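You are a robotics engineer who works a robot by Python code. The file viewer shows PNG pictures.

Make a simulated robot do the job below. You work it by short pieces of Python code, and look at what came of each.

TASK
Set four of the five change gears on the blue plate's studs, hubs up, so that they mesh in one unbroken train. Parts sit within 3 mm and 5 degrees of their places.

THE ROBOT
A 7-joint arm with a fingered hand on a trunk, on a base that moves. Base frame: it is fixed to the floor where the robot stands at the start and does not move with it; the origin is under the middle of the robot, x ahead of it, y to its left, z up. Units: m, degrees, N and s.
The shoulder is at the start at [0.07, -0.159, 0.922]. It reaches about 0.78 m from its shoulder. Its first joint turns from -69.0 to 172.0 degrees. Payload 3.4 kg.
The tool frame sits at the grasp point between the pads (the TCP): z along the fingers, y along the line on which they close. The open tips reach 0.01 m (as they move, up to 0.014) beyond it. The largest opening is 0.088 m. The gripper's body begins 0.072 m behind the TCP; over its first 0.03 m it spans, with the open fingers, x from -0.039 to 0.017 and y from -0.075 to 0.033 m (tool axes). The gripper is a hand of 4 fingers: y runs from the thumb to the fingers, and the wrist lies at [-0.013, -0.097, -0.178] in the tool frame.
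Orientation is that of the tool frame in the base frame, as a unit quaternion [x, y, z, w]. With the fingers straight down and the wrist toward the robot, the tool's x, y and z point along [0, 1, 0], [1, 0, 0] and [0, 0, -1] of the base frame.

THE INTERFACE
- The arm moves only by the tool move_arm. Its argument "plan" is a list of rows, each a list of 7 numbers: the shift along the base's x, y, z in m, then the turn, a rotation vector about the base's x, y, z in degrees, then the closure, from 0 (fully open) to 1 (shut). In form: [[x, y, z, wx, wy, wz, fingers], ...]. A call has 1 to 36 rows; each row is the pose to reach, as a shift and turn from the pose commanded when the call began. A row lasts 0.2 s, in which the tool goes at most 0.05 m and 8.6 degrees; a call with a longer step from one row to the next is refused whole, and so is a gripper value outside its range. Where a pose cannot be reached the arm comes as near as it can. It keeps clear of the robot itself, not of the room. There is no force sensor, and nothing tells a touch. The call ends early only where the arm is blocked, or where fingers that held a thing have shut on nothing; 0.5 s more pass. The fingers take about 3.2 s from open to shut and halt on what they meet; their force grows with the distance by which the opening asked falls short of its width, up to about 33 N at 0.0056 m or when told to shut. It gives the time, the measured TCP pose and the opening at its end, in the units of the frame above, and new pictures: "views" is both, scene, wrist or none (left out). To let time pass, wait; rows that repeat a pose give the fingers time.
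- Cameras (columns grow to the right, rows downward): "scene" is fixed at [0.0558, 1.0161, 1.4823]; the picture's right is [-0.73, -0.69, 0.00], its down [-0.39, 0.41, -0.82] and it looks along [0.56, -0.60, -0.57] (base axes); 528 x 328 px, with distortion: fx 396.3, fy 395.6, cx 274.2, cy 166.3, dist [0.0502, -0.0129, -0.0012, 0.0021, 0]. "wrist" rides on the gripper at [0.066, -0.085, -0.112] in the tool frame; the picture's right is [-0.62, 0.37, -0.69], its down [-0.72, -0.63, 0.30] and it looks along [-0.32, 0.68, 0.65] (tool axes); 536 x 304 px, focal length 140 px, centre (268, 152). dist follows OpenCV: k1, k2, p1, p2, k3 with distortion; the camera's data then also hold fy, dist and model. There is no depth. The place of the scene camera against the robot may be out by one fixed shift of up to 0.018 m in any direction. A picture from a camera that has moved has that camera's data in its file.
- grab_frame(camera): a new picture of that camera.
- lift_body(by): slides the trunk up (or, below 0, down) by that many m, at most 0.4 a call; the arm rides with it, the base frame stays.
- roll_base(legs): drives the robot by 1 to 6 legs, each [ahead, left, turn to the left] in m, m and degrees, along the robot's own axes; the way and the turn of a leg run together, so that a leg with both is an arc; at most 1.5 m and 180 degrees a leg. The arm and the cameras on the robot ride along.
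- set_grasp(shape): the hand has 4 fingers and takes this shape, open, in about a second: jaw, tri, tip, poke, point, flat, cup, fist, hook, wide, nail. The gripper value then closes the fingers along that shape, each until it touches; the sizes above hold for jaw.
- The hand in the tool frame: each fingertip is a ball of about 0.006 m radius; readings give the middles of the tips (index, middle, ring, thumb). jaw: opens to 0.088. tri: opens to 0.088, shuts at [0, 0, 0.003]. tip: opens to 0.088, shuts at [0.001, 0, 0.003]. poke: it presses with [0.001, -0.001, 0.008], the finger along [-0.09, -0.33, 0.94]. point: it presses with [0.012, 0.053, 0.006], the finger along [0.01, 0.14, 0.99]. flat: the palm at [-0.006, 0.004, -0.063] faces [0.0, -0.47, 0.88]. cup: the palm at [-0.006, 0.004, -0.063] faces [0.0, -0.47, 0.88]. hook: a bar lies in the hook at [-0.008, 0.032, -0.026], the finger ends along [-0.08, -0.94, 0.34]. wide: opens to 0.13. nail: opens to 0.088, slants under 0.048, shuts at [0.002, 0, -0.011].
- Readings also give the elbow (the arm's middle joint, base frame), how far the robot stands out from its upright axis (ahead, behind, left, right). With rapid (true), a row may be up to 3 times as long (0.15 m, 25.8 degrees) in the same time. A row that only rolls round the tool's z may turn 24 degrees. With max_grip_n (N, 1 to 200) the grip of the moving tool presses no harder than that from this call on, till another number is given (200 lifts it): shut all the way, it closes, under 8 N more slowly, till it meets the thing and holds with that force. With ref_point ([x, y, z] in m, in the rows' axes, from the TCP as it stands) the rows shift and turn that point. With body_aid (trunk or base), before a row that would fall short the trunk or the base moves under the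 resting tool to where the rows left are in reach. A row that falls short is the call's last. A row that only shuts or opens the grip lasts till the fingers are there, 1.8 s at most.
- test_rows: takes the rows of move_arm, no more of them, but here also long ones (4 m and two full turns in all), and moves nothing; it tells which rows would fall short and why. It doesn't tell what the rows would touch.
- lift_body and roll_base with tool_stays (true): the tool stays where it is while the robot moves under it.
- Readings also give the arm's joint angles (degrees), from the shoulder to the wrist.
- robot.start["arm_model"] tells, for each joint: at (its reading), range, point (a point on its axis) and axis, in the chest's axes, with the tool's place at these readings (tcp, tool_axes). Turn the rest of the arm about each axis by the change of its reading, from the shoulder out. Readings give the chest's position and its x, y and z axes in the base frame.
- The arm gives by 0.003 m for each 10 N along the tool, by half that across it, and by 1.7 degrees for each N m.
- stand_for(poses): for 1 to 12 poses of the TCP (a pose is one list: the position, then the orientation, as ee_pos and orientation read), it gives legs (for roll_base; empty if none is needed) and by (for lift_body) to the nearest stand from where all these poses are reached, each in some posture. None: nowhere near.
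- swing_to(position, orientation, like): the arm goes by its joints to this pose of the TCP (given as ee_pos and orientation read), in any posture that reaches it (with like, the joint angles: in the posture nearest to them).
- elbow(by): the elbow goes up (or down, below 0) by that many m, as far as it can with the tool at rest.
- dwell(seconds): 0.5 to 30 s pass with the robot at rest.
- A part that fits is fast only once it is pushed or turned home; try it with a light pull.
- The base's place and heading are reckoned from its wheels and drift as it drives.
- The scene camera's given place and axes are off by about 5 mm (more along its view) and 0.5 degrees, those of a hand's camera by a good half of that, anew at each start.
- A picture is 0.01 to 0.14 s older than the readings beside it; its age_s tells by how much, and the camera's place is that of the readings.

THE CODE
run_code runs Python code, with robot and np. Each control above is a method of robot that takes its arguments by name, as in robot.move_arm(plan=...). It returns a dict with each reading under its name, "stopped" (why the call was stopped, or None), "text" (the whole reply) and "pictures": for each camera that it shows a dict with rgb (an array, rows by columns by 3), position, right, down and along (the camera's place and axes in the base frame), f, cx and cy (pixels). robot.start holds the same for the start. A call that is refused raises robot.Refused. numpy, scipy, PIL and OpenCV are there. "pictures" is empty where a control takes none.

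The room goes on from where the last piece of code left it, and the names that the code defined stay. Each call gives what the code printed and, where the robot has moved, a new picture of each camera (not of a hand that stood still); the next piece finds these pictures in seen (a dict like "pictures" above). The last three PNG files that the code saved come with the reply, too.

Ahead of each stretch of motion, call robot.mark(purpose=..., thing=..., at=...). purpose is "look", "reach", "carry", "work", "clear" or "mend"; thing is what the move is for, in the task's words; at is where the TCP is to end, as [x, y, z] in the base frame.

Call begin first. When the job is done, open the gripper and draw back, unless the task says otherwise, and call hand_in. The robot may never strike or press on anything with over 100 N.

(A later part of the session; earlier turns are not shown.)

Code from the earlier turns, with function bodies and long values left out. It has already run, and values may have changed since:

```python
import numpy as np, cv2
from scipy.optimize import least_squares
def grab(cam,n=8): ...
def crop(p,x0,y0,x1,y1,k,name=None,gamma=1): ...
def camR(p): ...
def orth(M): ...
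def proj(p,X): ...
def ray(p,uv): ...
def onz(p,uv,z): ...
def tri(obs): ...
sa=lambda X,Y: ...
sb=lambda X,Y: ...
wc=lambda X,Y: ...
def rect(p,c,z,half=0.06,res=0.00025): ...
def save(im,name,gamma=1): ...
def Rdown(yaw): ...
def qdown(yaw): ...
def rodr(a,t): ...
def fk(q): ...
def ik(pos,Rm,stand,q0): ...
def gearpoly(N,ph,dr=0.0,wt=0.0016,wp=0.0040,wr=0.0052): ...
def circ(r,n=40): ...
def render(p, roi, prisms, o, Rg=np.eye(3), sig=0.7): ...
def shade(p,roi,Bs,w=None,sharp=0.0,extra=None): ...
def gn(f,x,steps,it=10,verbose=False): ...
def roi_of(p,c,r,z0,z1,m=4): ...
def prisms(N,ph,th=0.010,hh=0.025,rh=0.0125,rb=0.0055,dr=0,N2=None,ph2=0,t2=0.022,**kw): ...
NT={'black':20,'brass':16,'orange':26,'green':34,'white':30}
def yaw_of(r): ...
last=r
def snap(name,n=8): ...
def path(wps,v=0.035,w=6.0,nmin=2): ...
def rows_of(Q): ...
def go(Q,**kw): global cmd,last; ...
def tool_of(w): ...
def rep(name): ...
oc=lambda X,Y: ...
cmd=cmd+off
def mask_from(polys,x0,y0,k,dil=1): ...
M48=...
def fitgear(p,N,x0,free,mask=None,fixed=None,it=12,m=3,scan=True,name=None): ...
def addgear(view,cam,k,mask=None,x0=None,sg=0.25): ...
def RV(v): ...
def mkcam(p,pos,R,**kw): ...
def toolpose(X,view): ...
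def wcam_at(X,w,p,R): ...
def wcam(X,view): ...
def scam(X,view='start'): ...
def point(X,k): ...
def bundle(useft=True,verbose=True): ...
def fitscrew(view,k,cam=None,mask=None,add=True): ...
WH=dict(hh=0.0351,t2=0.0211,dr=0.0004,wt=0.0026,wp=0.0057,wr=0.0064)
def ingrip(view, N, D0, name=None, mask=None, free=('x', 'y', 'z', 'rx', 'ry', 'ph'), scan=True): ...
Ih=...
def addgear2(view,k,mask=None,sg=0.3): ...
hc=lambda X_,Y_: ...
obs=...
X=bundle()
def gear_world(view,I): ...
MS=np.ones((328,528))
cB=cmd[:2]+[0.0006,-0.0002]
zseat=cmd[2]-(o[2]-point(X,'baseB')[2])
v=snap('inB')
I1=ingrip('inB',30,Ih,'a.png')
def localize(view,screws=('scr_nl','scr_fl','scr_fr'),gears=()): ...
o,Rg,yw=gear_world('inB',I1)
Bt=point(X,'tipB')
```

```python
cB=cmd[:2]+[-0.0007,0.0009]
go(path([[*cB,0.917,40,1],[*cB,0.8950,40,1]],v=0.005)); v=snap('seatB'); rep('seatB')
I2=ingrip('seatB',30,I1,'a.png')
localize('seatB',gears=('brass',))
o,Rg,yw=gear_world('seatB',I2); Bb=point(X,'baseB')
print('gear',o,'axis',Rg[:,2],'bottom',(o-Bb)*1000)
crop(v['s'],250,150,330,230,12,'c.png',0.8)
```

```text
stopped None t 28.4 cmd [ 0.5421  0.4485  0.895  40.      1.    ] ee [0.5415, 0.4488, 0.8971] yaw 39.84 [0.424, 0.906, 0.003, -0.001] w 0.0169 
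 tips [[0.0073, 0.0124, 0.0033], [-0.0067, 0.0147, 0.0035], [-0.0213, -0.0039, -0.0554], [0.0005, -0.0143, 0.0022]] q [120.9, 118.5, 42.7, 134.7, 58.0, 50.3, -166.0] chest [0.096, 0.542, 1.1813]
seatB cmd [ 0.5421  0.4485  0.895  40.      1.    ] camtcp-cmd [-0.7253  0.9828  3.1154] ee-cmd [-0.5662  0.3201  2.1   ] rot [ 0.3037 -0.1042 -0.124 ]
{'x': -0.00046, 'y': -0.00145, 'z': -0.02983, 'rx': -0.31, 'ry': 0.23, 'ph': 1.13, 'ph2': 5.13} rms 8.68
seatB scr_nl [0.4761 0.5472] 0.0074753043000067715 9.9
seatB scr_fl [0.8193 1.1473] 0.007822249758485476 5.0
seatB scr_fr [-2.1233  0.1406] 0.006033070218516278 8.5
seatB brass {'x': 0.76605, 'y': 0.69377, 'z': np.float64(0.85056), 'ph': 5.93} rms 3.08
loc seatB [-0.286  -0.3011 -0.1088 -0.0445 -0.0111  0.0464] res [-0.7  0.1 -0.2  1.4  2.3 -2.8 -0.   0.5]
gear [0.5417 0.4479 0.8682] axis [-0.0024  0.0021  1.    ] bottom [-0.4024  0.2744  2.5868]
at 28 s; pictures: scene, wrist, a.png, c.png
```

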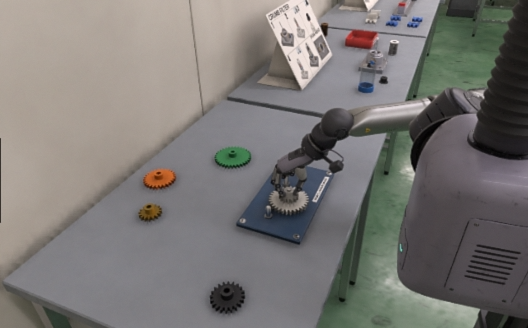

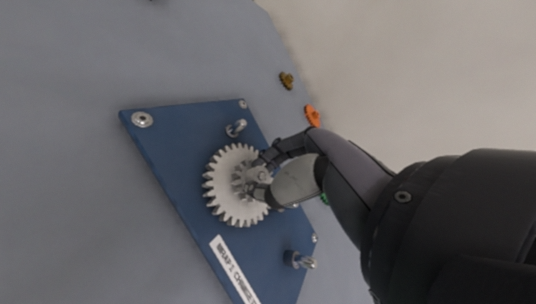

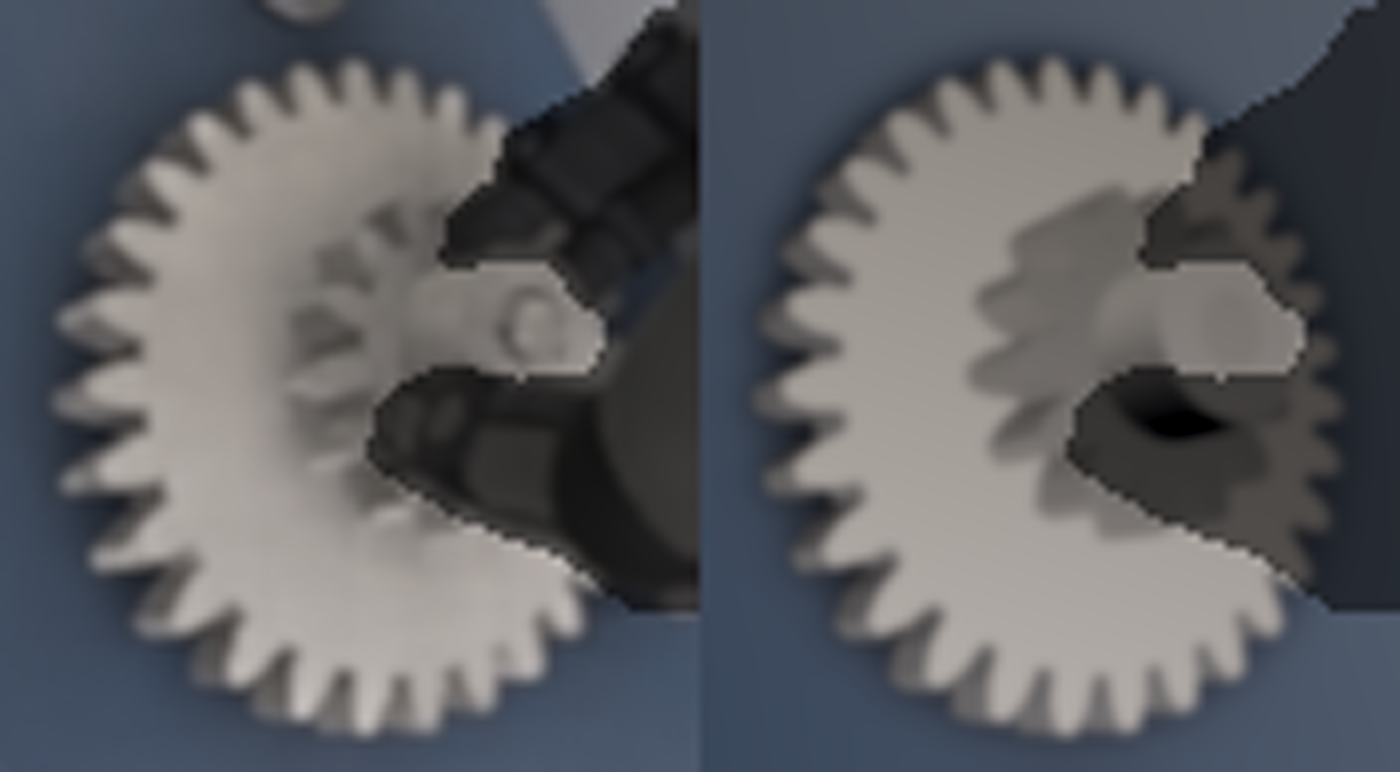

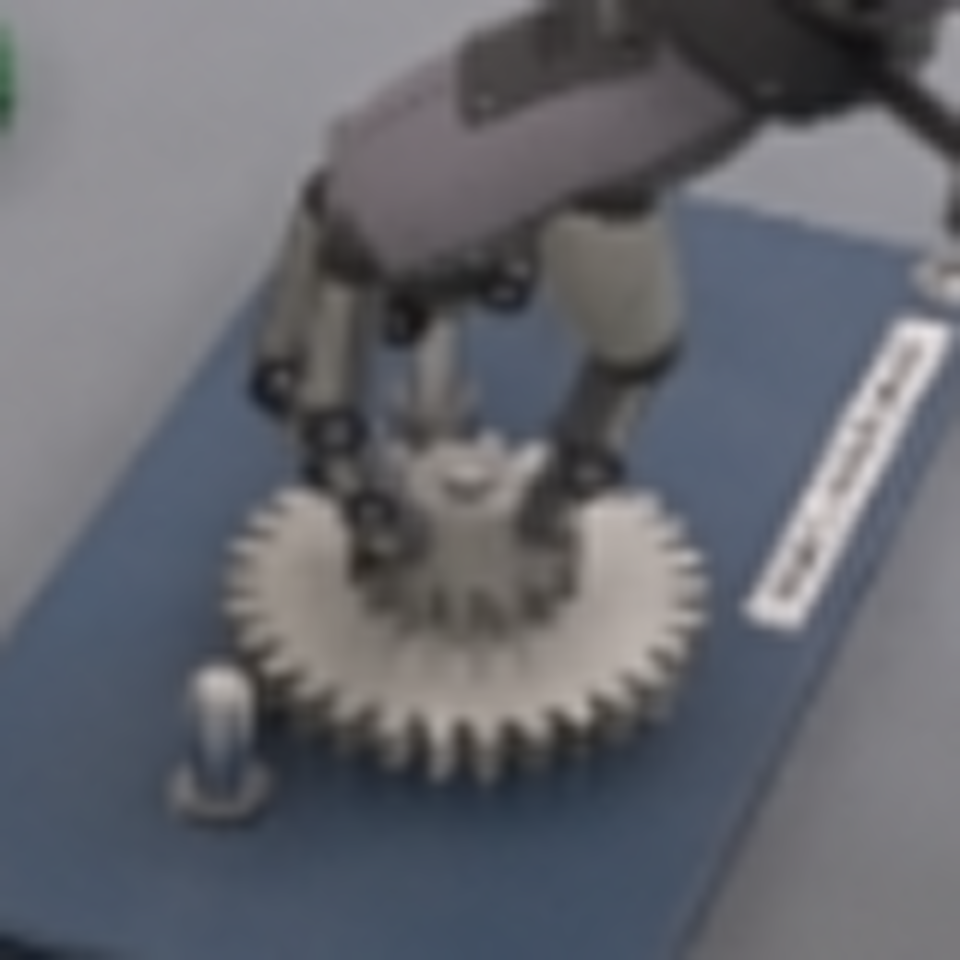

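```python
obs[:]=[o for o in obs if o[:3]!=('seatB','w','scr_fr')]
go(np.array([[*cB,0.8928,40,1]])); v=snap('seatB2'); rep('seatB2')
I3=ingrip('seatB2',30,I2,'a.png')
localize('seatB2',screws=('scr_nl','scr_fl'),gears=('brass',))
o,Rg,yw=gear_world('seatB2',I3)
print('gear',o,'axis',Rg[:,2],'bottom',(o-Bb)*1000)
```

```text
stopped None t 29.0 cmd [ 0.5421  0.4485  0.8928 40.      1.    ] ee [0.5413, 0.4487, 0.8969] yaw 39.69 [0.425, 0.905, 0.003, 0.0] w 0.0169 
 tips [[0.0073, 0.0124, 0.0033], [-0.0067, 0.0147, 0.0035], [-0.0213, -0.0039, -0.0554], [0.0005, -0.0143, 0.0022]] q [120.9, 118.6, 42.6, 134.7, 57.8, 50.0, -166.0] chest [0.093, 0.5428, 1.1825]
seatB2 cmd [ 0.5421  0.4485  0.8928 40.      1.    ] camtcp-cmd [-1.2173  0.5157  4.3957] ee-cmd [-0.7662  0.2201  4.1   ] rot [ 0.3092 -0.4118 -0.2701]
{'x': -0.0003, 'y': -0.00153, 'z': -0.02974, 'rx': -0.04, 'ry': 0.22, 'ph': 1.24, 'ph2': 3.57} rms 8.68
seatB2 scr_nl [ 0.5597 -0.0279] 0.007278282417529026 7.8
seatB2 scr_fl [-0.0585  0.4109] 0.008169829833675398 5.6
seatB2 brass {'x': 0.76611, 'y': 0.69239, 'z': np.float64(0.85056), 'ph': 6.35} rms 3.25
loc seatB2 [-0.5072 -0.1233  0.1473 -0.0016  0.0083  0.0028] res [-0.4 -0.3  1.1  1.1 -0.8 -0.6]
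gear [0.5413 0.4477 0.8676] axis [-0.0045 -0.0023  1.    ] bottom [-0.8003  0.0427  2.02  ]
at 29 s; pictures: scene, wrist, a.png
```

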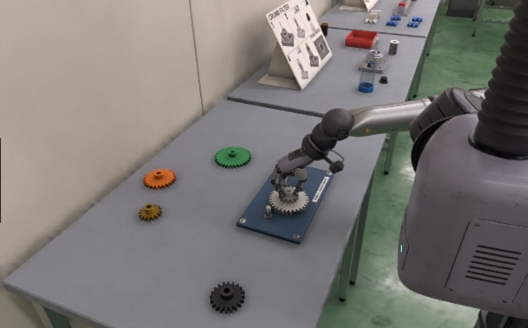

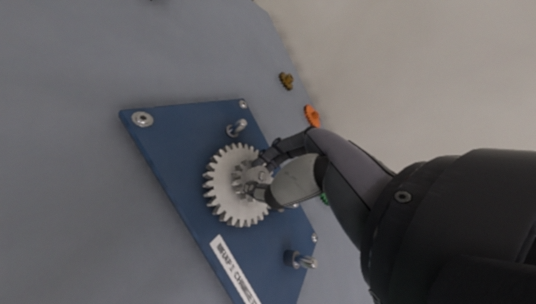

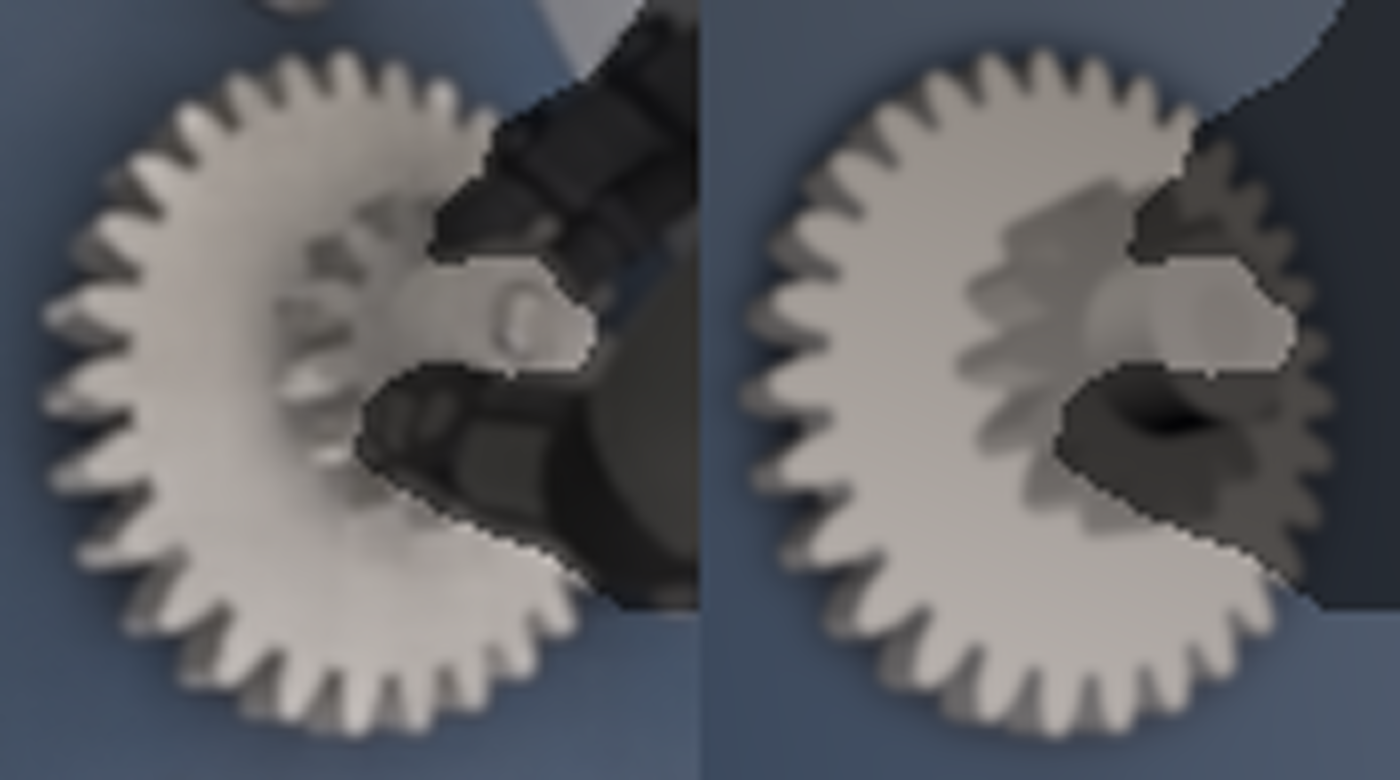

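```python
robot.mark(purpose='clear',thing='white double change gear',at=[float(cB[0]),float(cB[1]),0.925])
go(np.array([[*cB,0.8960,40,0.75],[*cB,0.8960,40,0.48]]))
v=snap('relB'); rep('relB'); localize('relB',screws=('scr_nl','scr_fl'),gears=('brass',))
DW=fitgear(wcam(X,'relB'),30,dict(x=o[0],y=o[1],z=o[2],**WH),['x','y','z','ph','ph2','rx','ry'],M48,name='b.png')
assert last['width']>0.04
g=point(X,'g_brass')
robot.mark(purpose='reach',thing='brass change gear',at=[float(g[0]),float(g[1]),0.869])
Q=path([[cB[0]+0.001,cB[1]+0.001,0.922,40,0.48],[0.585,0.495,0.942,36,0.48],[0.735,0.66,0.922,21,0.48],[g[0],g[1],0.892,18,0.48]],v=0.03)
t=robot.test_rows(plan=rows_of(np.r_[Q,[[g[0],g[1],0.868,18,0.48]]]))['text']; print(len(Q),t)
if t.startswith('every'):
    go(Q); v=snap('prebrass'); rep('prebrass')
    p,R=toolpose(X,'prebrass')
    Db=fitgear(wcam(X,'prebrass'),16,dict(x=g[0],y=g[1],z=g[2]-0.009),['x','y','ph','dr','hh','wt','wp','wr'],M48,name='a.png')
```

```text
stopped None t 30.6 cmd [ 0.5421  0.4485  0.896  40.      0.48  ] ee [0.5414, 0.4484, 0.8968] yaw 39.58 [0.426, 0.905, 0.003, -0.002] w 0.0464 
 tips [[0.0069, 0.0291, 0.0049], [-0.0069, 0.0289, 0.0034], [-0.0206, -0.0059, -0.0473], [0.0, -0.0304, 0.0024]] q [120.7, 118.6, 42.9, 134.7, 58.1, 50.3, -166.1] chest [0.0955, 0.5423, 1.1814]
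relB cmd [ 0.5421  0.4485  0.896  40.      0.48  ] camtcp-cmd [-1.6726 -0.3251  0.5565] ee-cmd [-0.6662 -0.0799  0.8   ] rot [ 0.2784 -0.0742 -0.3147]
relB scr_nl [-0.1351 -0.6657] 0.007394053478957826 8.4
relB scr_fl [-1.1684 -0.8495] 0.008535384075398939 6.6
relB brass {'x': 0.76412, 'y': 0.69068, 'z': np.float64(0.85056), 'ph': 6.45} rms 3.45
loc relB [0.0989 0.3107 0.6002 0.0083 0.0001 0.0097] res [-0.1 -0.2  1.   0.3 -0.8 -0.9]
{'x': 0.54128, 'y': 0.44758, 'z': 0.86767, 'ph': 5.12, 'ph2': -0.9, 'rx': 0.34, 'ry': -0.22} rms 8.53
16 every row is in reach
fingertips at the last pose, as now bent (base frame): [[0.79, 0.707, 0.865], [0.794, 0.694, 0.866], [0.765, 0.67, 0.916], [0.736, 0.683, 0.867]]
stopped None t 34.6 cmd [ 0.7647  0.6925  0.892  18.      0.48  ] ee [0.7641, 0.6929, 0.8923] yaw 17.98 [0.588, 0.809, -0.001, -0.001] w 0.0458 
 tips [[0.0069, 0.0291, 0.0049], [-0.0069, 0.0289, 0.0034], [-0.0213, -0.0059, -0.046], [0.0, -0.0304, 0.0024]] q [99.5, 29.4, 48.5, 67.7, 75.2, 36.5, -114.5] chest [0.0964, 0.5442, 1.1819]
prebrass cmd [ 0.7647  0.6925  0.892  18.      0.48  ] camtcp-cmd [ 0.3271  0.6431 -0.8785] ee-cmd [-0.5713  0.353   0.3   ] rot [ 0.0243 -0.1343 -0.1053]
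{'x': 0.76282, 'y': 0.69231, 'z': np.float64(0.85056), 'ph': 5.34, 'dr': -0.00077, 'hh': 0.02338, 'wt': 0.0013, 'wp': 0.00266, 'wr': 0.00555} rms 4.44
at 35 s; pictures: scene, wrist, b.png, a.png
```

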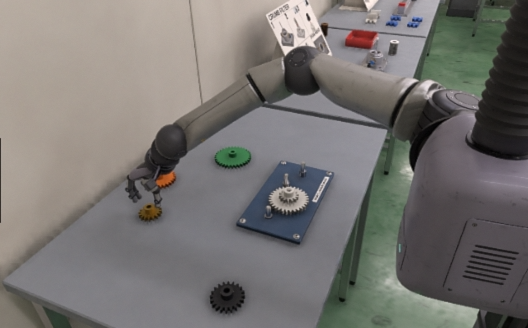

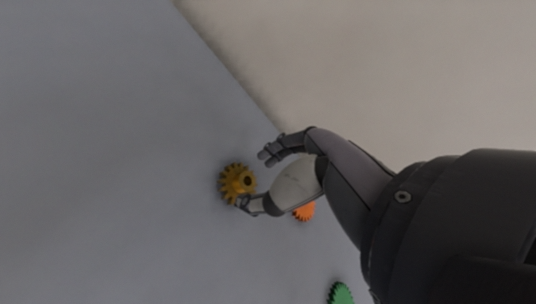

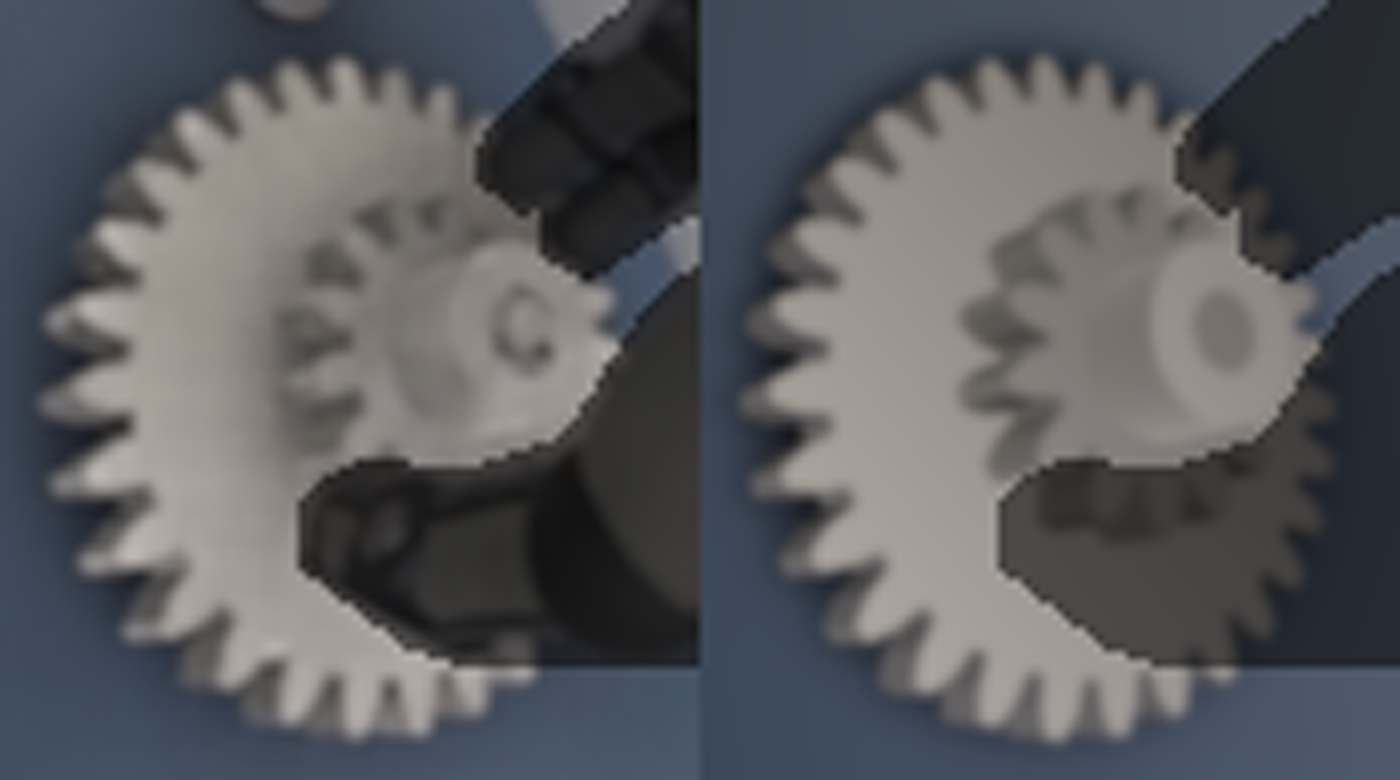

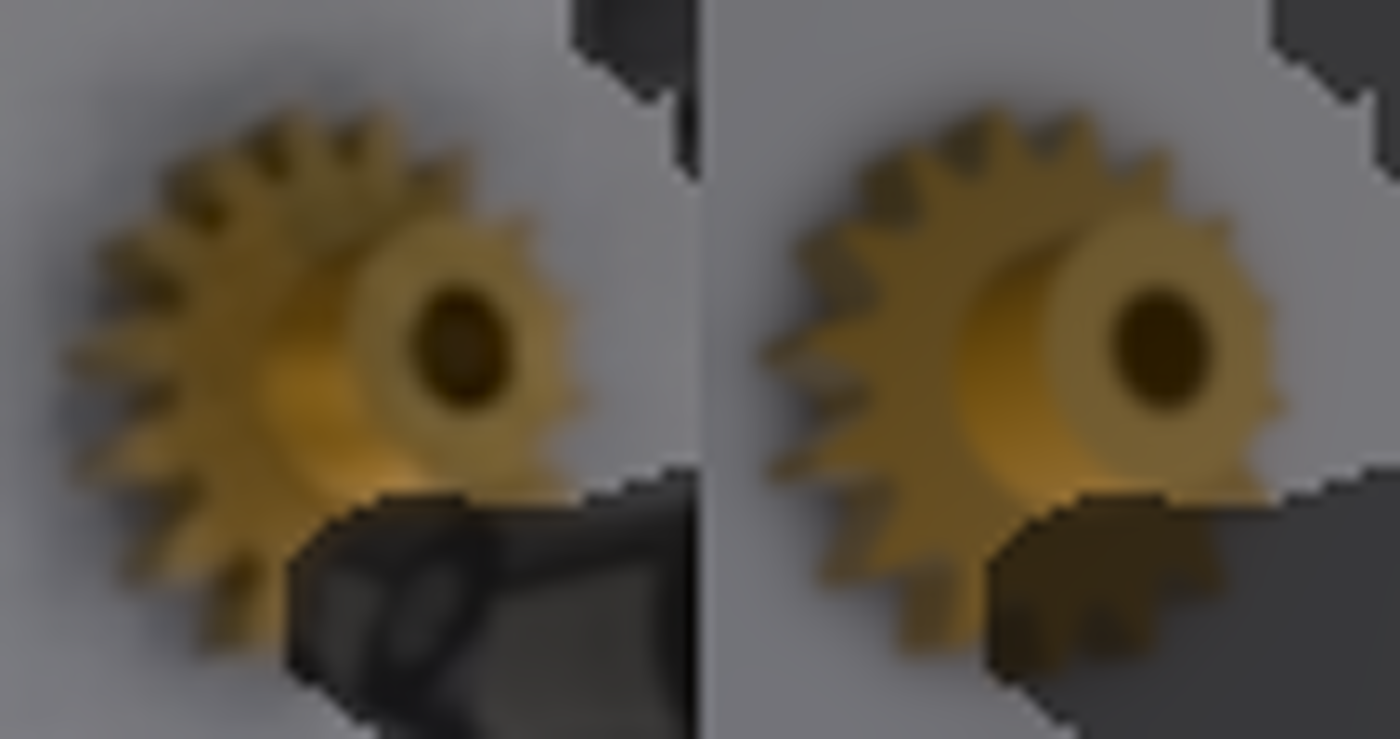

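```python
_shade=shade; GAM=2.2
def shade(p,roi,Bs,w=None,sharp=0.0,extra=None):
    if p.get('gam')!=GAM:
        p['lin']=255*(np.asarray(p['rgb'],float)/255)**GAM; p['gam']=GAM
    r,M,I=_shade({'rgb':p['lin']},roi,Bs,w,sharp,extra)
    return r,255*(np.clip(M,0,255)/255)**(1/GAM),255*(I/255)**(1/GAM)
fr=['x','y','ph','dr','hh','th','wt','wp','wr','rh','rb','sig']
for GAM in (1.0,2.2):
    print('gamma',GAM)
    fitgear(wcam(X,'prebrass'),16,Db,fr,M48,scan=False)
    g=point(X,'g_white'); fitgear(wcam(X,'atwhite'),30,dict(x=g[0],y=g[1],z=g[2]-0.009,**WH),fr+['t2','ph2'],M48)
    fitgear(wcam(X,'relB'),30,{**DW,'rx':0,'ry':0},fr+['t2','ph2'],M48,scan=False)
    g=point(X,'g_green'); fitgear(wcam(X,'prewhite'),33,dict(x=g[0],y=g[1],z=g[2]-0.009),fr)
    g=point(X,'g_black'); fitgear(scam(X),20,dict(x=g[0],y=g[1],z=g[2]-0.009,sig=0.4),fr)
    fitgear(scam(X,'prebrass'),30,{**DW,'rx':0,'ry':0,'sig':0.4},fr+['t2','ph2'],name='a.png',m=1)
```

```text
gamma 1.0
{'x': 0.76246, 'y': 0.6924, 'z': np.float64(0.85056), 'ph': 5.26, 'dr': -0.00087, 'hh': 0.02386, 'th': 0.00972, 'wt': 0.00148, 'wp': 0.00237, 'wr': 0.00528, 'rh': 0.0117, 'rb': 0.00556, 'sig': 0.96} rms 4.31
{'x': 0.692, 'y': 0.2104, 'z': np.float64(0.85056), 'ph': 1.84, 'dr': 0.00069, 'hh': 0.03504, 'th': 0.00869, 'wt': 0.00311, 'wp': 0.00563, 'wr': 0.00687, 'rh': 0.01281, 'rb': 0.00562, 'sig': 0.76, 't2': 0.02087, 'ph2': -0.89} rms 9.27
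{'x': 0.54136, 'y': 0.44749, 'z': 0.86767, 'ph': 5.02, 'dr': 0.0005, 'hh': 0.03515, 'th': 0.0088, 'wt': 0.00275, 'wp': 0.00567, 'wr': 0.00628, 'rh': 0.0126, 'rb': 0.00635, 'sig': 0.71, 't2': 0.02123, 'ph2': -0.89} rms 8.52
{'x': 0.7993, 'y': 0.39738, 'z': np.float64(0.85056), 'ph': 4.28, 'dr': -5e-05, 'hh': 0.02325, 'th': 0.00881, 'wt': 0.00151, 'wp': 0.005, 'wr': 0.00583, 'rh': 0.01308, 'rb': 0.00556, 'sig': 0.74} rms 5.64
{'x': 0.45044, 'y': 0.7265, 'z': np.float64(0.85056), 'ph': 8.14, 'dr': -0.00068, 'hh': 0.02337, 'th': 0.00915, 'wt': 0.0013, 'wp': 0.00376, 'wr': 0.00458, 'rh': 0.01217, 'rb': 0.00558, 'sig': 0.34} rms 4.25
{'x': 0.5405, 'y': 0.44984, 'z': 0.86767, 'ph': 4.94, 'dr': -0.00028, 'hh': 0.03514, 'th': 0.00948, 'wt': 0.00219, 'wp': 0.00522, 'wr': 0.00629, 'rh': 0.01234, 'rb': 0.00557, 'sig': 0.41, 't2': 0.02218, 'ph2': 23.31} rms 14.17
gamma 2.2
{'x': 0.76171, 'y': 0.69272, 'z': np.float64(0.85056), 'ph': 4.87, 'dr': 4e-05, 'hh': 0.02468, 'th': 0.01211, 'wt': 0.00203, 'wp': 0.00475, 'wr': 0.00285, 'rh': 0.01188, 'rb': 0.00579, 'sig': 1.76} rms 2.14
{'x': 0.69214, 'y': 0.21048, 'z': np.float64(0.85056), 'ph': 2.0, 'dr': 0.00059, 'hh': 0.0351, 'th': 0.00871, 'wt': 0.00326, 'wp': 0.00545, 'wr': 0.0066, 'rh': 0.01275, 'rb': 0.00604, 'sig': 0.78, 't2': 0.02092, 'ph2': -0.57} rms 9.57
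{'x': 0.54176, 'y': 0.44753, 'z': 0.86767, 'ph': 5.05, 'dr': 0.00045, 'hh': 0.03476, 'th': 0.00822, 'wt': 0.00256, 'wp': 0.00541, 'wr': 0.00621, 'rh': 0.01255, 'rb': 0.00649, 'sig': 0.7, 't2': 0.02047, 'ph2': -1.04} rms 6.43
{'x': 0.7977, 'y': 0.39658, 'z': np.float64(0.85056), 'ph': 4.29, 'dr': 0.00093, 'hh': 0.02476, 'th': 0.01028, 'wt': 0.00011, 'wp': 0.00467, 'wr': 0.00482, 'rh': 0.01415, 'rb': 0.00553, 'sig': 1.3} rms 3.54
{'x': 0.45011, 'y': 0.72679, 'z': np.float64(0.85056), 'ph': 8.22, 'dr': -0.00023, 'hh': 0.02409, 'th': 0.00978, 'wt': 0.00154, 'wp': 0.00432, 'wr': 0.00459, 'rh': 0.01208, 'rb': 0.00618, 'sig': 0.29} rms 2.85
{'x': 0.5409, 'y': 0.44942, 'z': 0.86767, 'ph': 4.86, 'dr': -0.00029, 'hh': 0.0348, 'th': 0.00896, 'wt': 0.00233, 'wp': 0.00421, 'wr': 0.00584, 'rh': 0.01208, 'rb': 0.006, 'sig': 0.41, 't2': 0.02144, 'ph2': 23.28} rms 12.07
at 35 s; pictures: a.png
```

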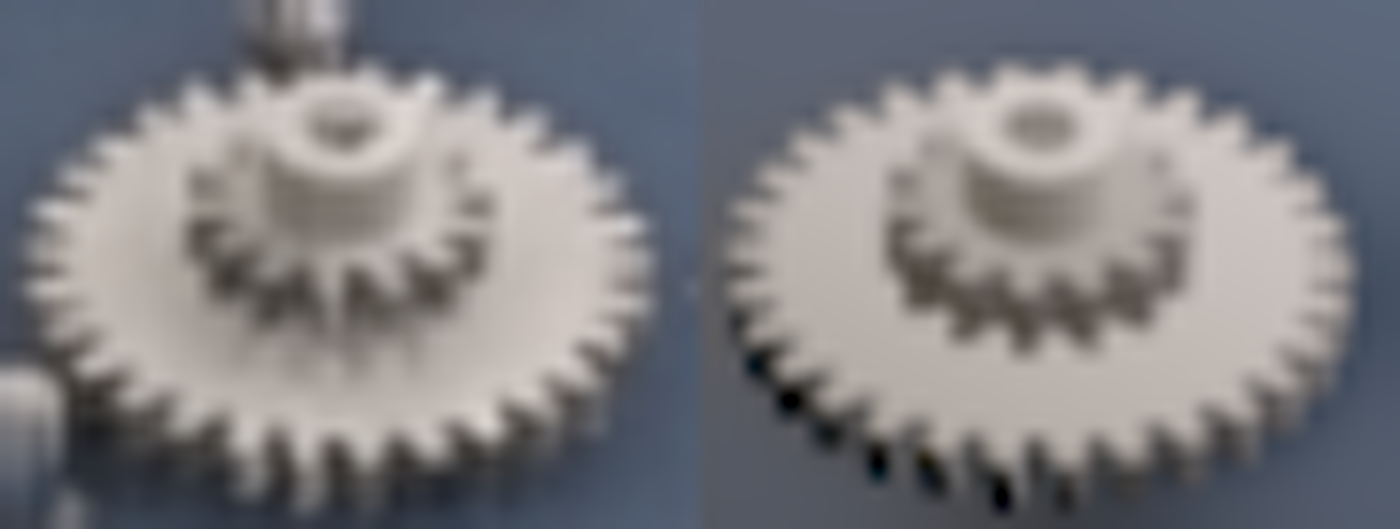

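```python
GAM=1.0
BR=dict(dr=-0.0007,hh=0.0234,wt=0.0013,wp=0.003,wr=0.0054,rh=0.012)
HC=np.array([-0.0013,0.0001,0])
p,R=toolpose(X,'prebrass')
tgt=np.array([Db['x']+0.0003,Db['y']-0.0001,0])-R@HC
c=np.r_[cmd[:2]+tgt[:2]-p[:2],0.8692]; print(c)
Q=path([[c[0],c[1],c[2]+0.010,18,0.5],[*c,18,0.56]],v=0.008)
go(np.r_[Q,[[*c,18,1.0],[*c,18,1.0]]],max_grip_n=15); v=snap('gripbrass'); rep('gripbrass')
Ig=ingrip('gripbrass',16,dict(x=0,y=-0.0013,z=-0.0185,**BR),'a.png')
ingrip('gripbrass',16,dict(x=0,y=-0.0013,z=-0.0185,**BR),free=('x','y','ph'))
crop(v['w'],200,120,320,230,10,'b.png',0.6)
crop(v['s'],120,175,180,235,14,'c.png',0.8)
```

```text
[0.7623 0.6928 0.8692]
stopped None t 38.6 cmd [ 0.7623  0.6928  0.8692 18.      1.    ] ee [0.7622, 0.6915, 0.8701] yaw 17.82 [0.589, 0.808, -0.001, -0.001] w 0.018 
 tips [[0.0068, 0.0114, 0.0032], [-0.0081, 0.0143, 0.0032], [-0.0202, -0.0039, -0.0545], [0.0, -0.0153, 0.0019]] q [97.2, 28.6, 47.5, 66.9, 72.7, 34.6, -111.4] chest [0.0965, 0.5444, 1.1819]
gripbrass cmd [ 0.7623  0.6928  0.8692 18.      1.    ] camtcp-cmd [0.0471 0.9598 0.1559] ee-cmd [-0.0952 -1.2748  0.9   ] rot [ 0.0726 -0.1149 -0.1336]
{'x': -0.00143, 'y': -0.00342, 'z': -0.01914, 'rx': -1.54, 'ry': -0.29, 'ph': 5.63} rms 4.6
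{'x': -0.00191, 'y': -0.00268, 'z': -0.0185, 'ph': 6.28} rms 4.64
at 39 s; pictures: scene, wrist, a.png, b.png, c.png
```

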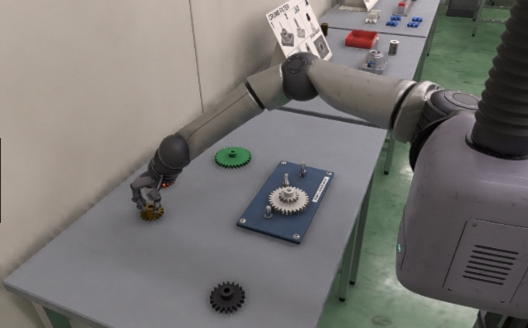

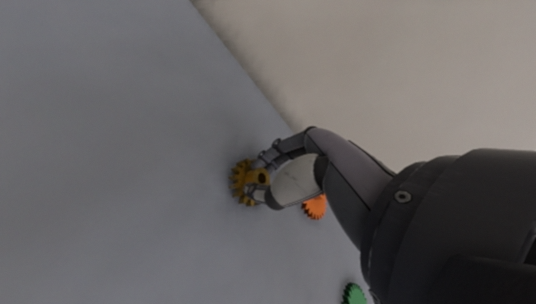

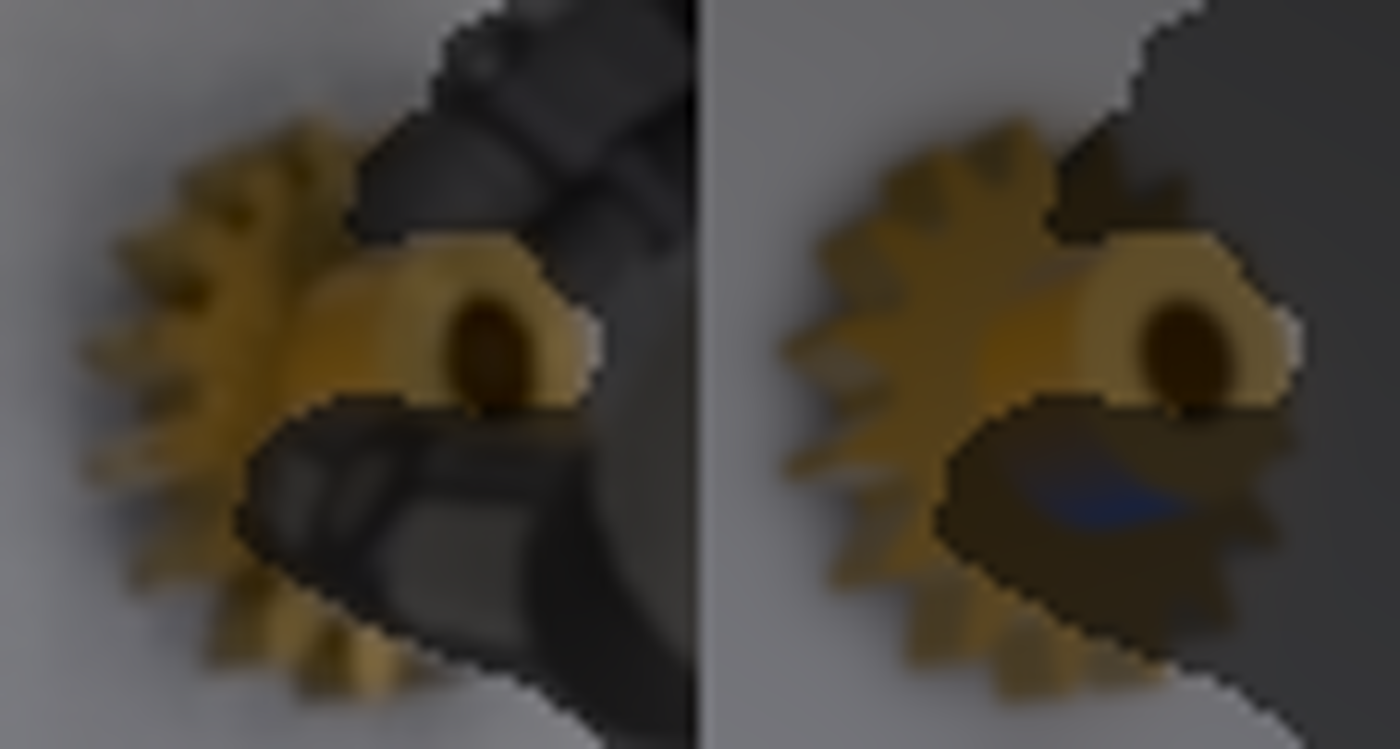

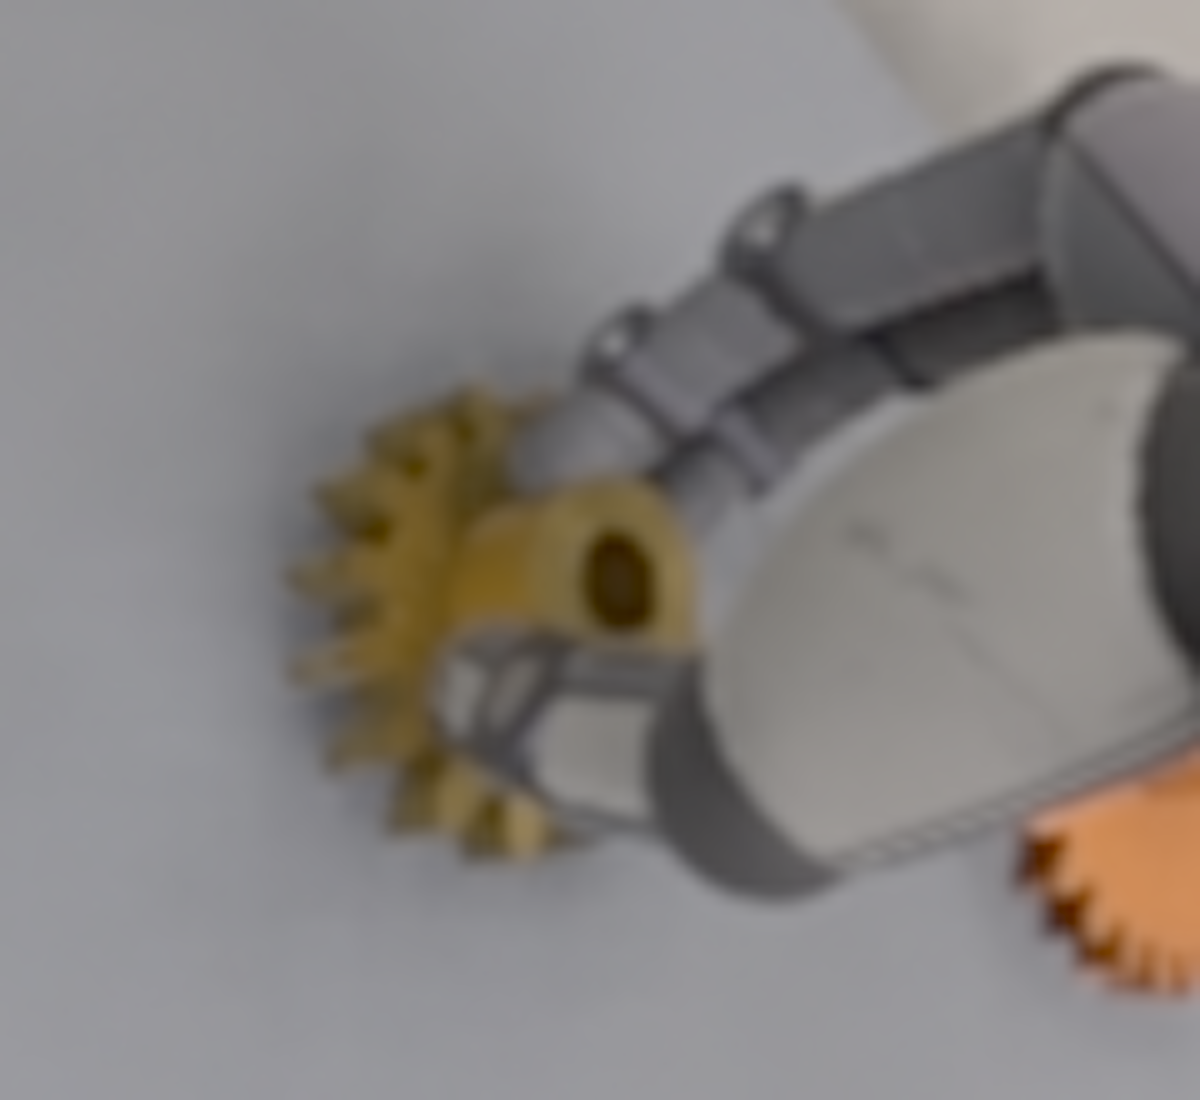

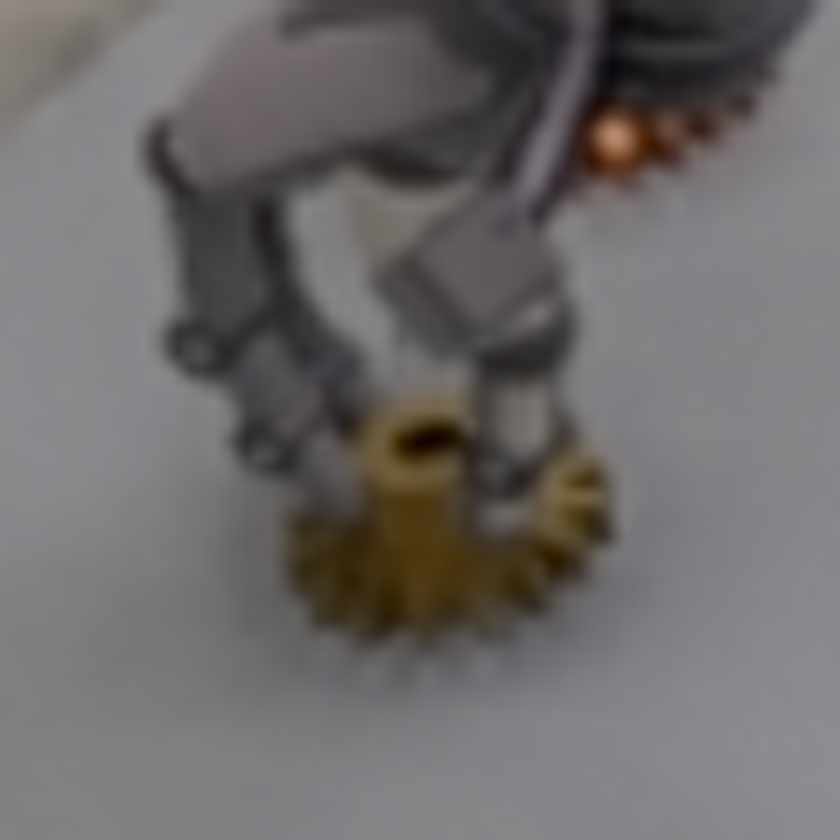

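```python
A=point(X,'tipA'); yawA=47.8
cA=A[:2]-(Rdown(yawA)@np.array([-0.0025,-0.0018,0]))[:2]+[0.0006,-0.0002]
robot.mark(purpose='carry',thing='brass change gear to its stud',at=[float(cA[0]),float(cA[1]),0.885])
Q=path([[cmd[0]-0.002,cmd[1]-0.002,0.895,18,1],[0.72,0.655,0.93,24,1],[0.585,0.545,0.935,43,1],[*cA,0.918,yawA,1]],v=0.025,w=5)
t=robot.test_rows(plan=rows_of(np.r_[Q,[[*cA,0.884,yawA,1]]]))['text']; print(len(Q),t)
if t.startswith('every'):
    go(Q); v=snap('hovA',12); rep('hovA')
    Ih=ingrip('hovA',16,Ig,'a.png')
    crop(v['w'],110,100,330,304,6,'b.png',0.7)
    crop(v['s'],235,160,315,240,12,'c.png',0.8)
```

```text
17 every row is in reach
fingertips at the last pose, as now bent (base frame): [[0.546, 0.532, 0.882], [0.559, 0.525, 0.882], [0.556, 0.502, 0.94], [0.533, 0.508, 0.883]]
stopped None t 43.2 cmd [ 0.5439  0.5201  0.918  47.8     1.    ] ee [0.5431, 0.5196, 0.9197] yaw 47.55 [0.362, 0.932, 0.002, -0.001] w 0.0157 
 tips [[0.0072, 0.0102, 0.0035], [-0.0081, 0.0143, 0.0032], [-0.0202, -0.0039, -0.0545], [0.0, -0.0153, 0.0019]] q [130.1, 100.6, 33.1, 135.3, 57.5, 48.5, -154.0] chest [0.0956, 0.543, 1.1829]
hovA cmd [ 0.5439  0.5201  0.918  47.8     1.    ] camtcp-cmd [-1.4431  0.5298  0.3397] ee-cmd [-0.8128 -0.5248  1.7   ] rot [ 0.2757  0.0258 -0.1951]
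{'x': -0.00075, 'y': -0.00331, 'z': -0.0202, 'rx': 0.87, 'ry': -0.55, 'ph': 6.23} rms 15.89
at 43 s; pictures: scene, wrist, a.png, b.png, c.png
```

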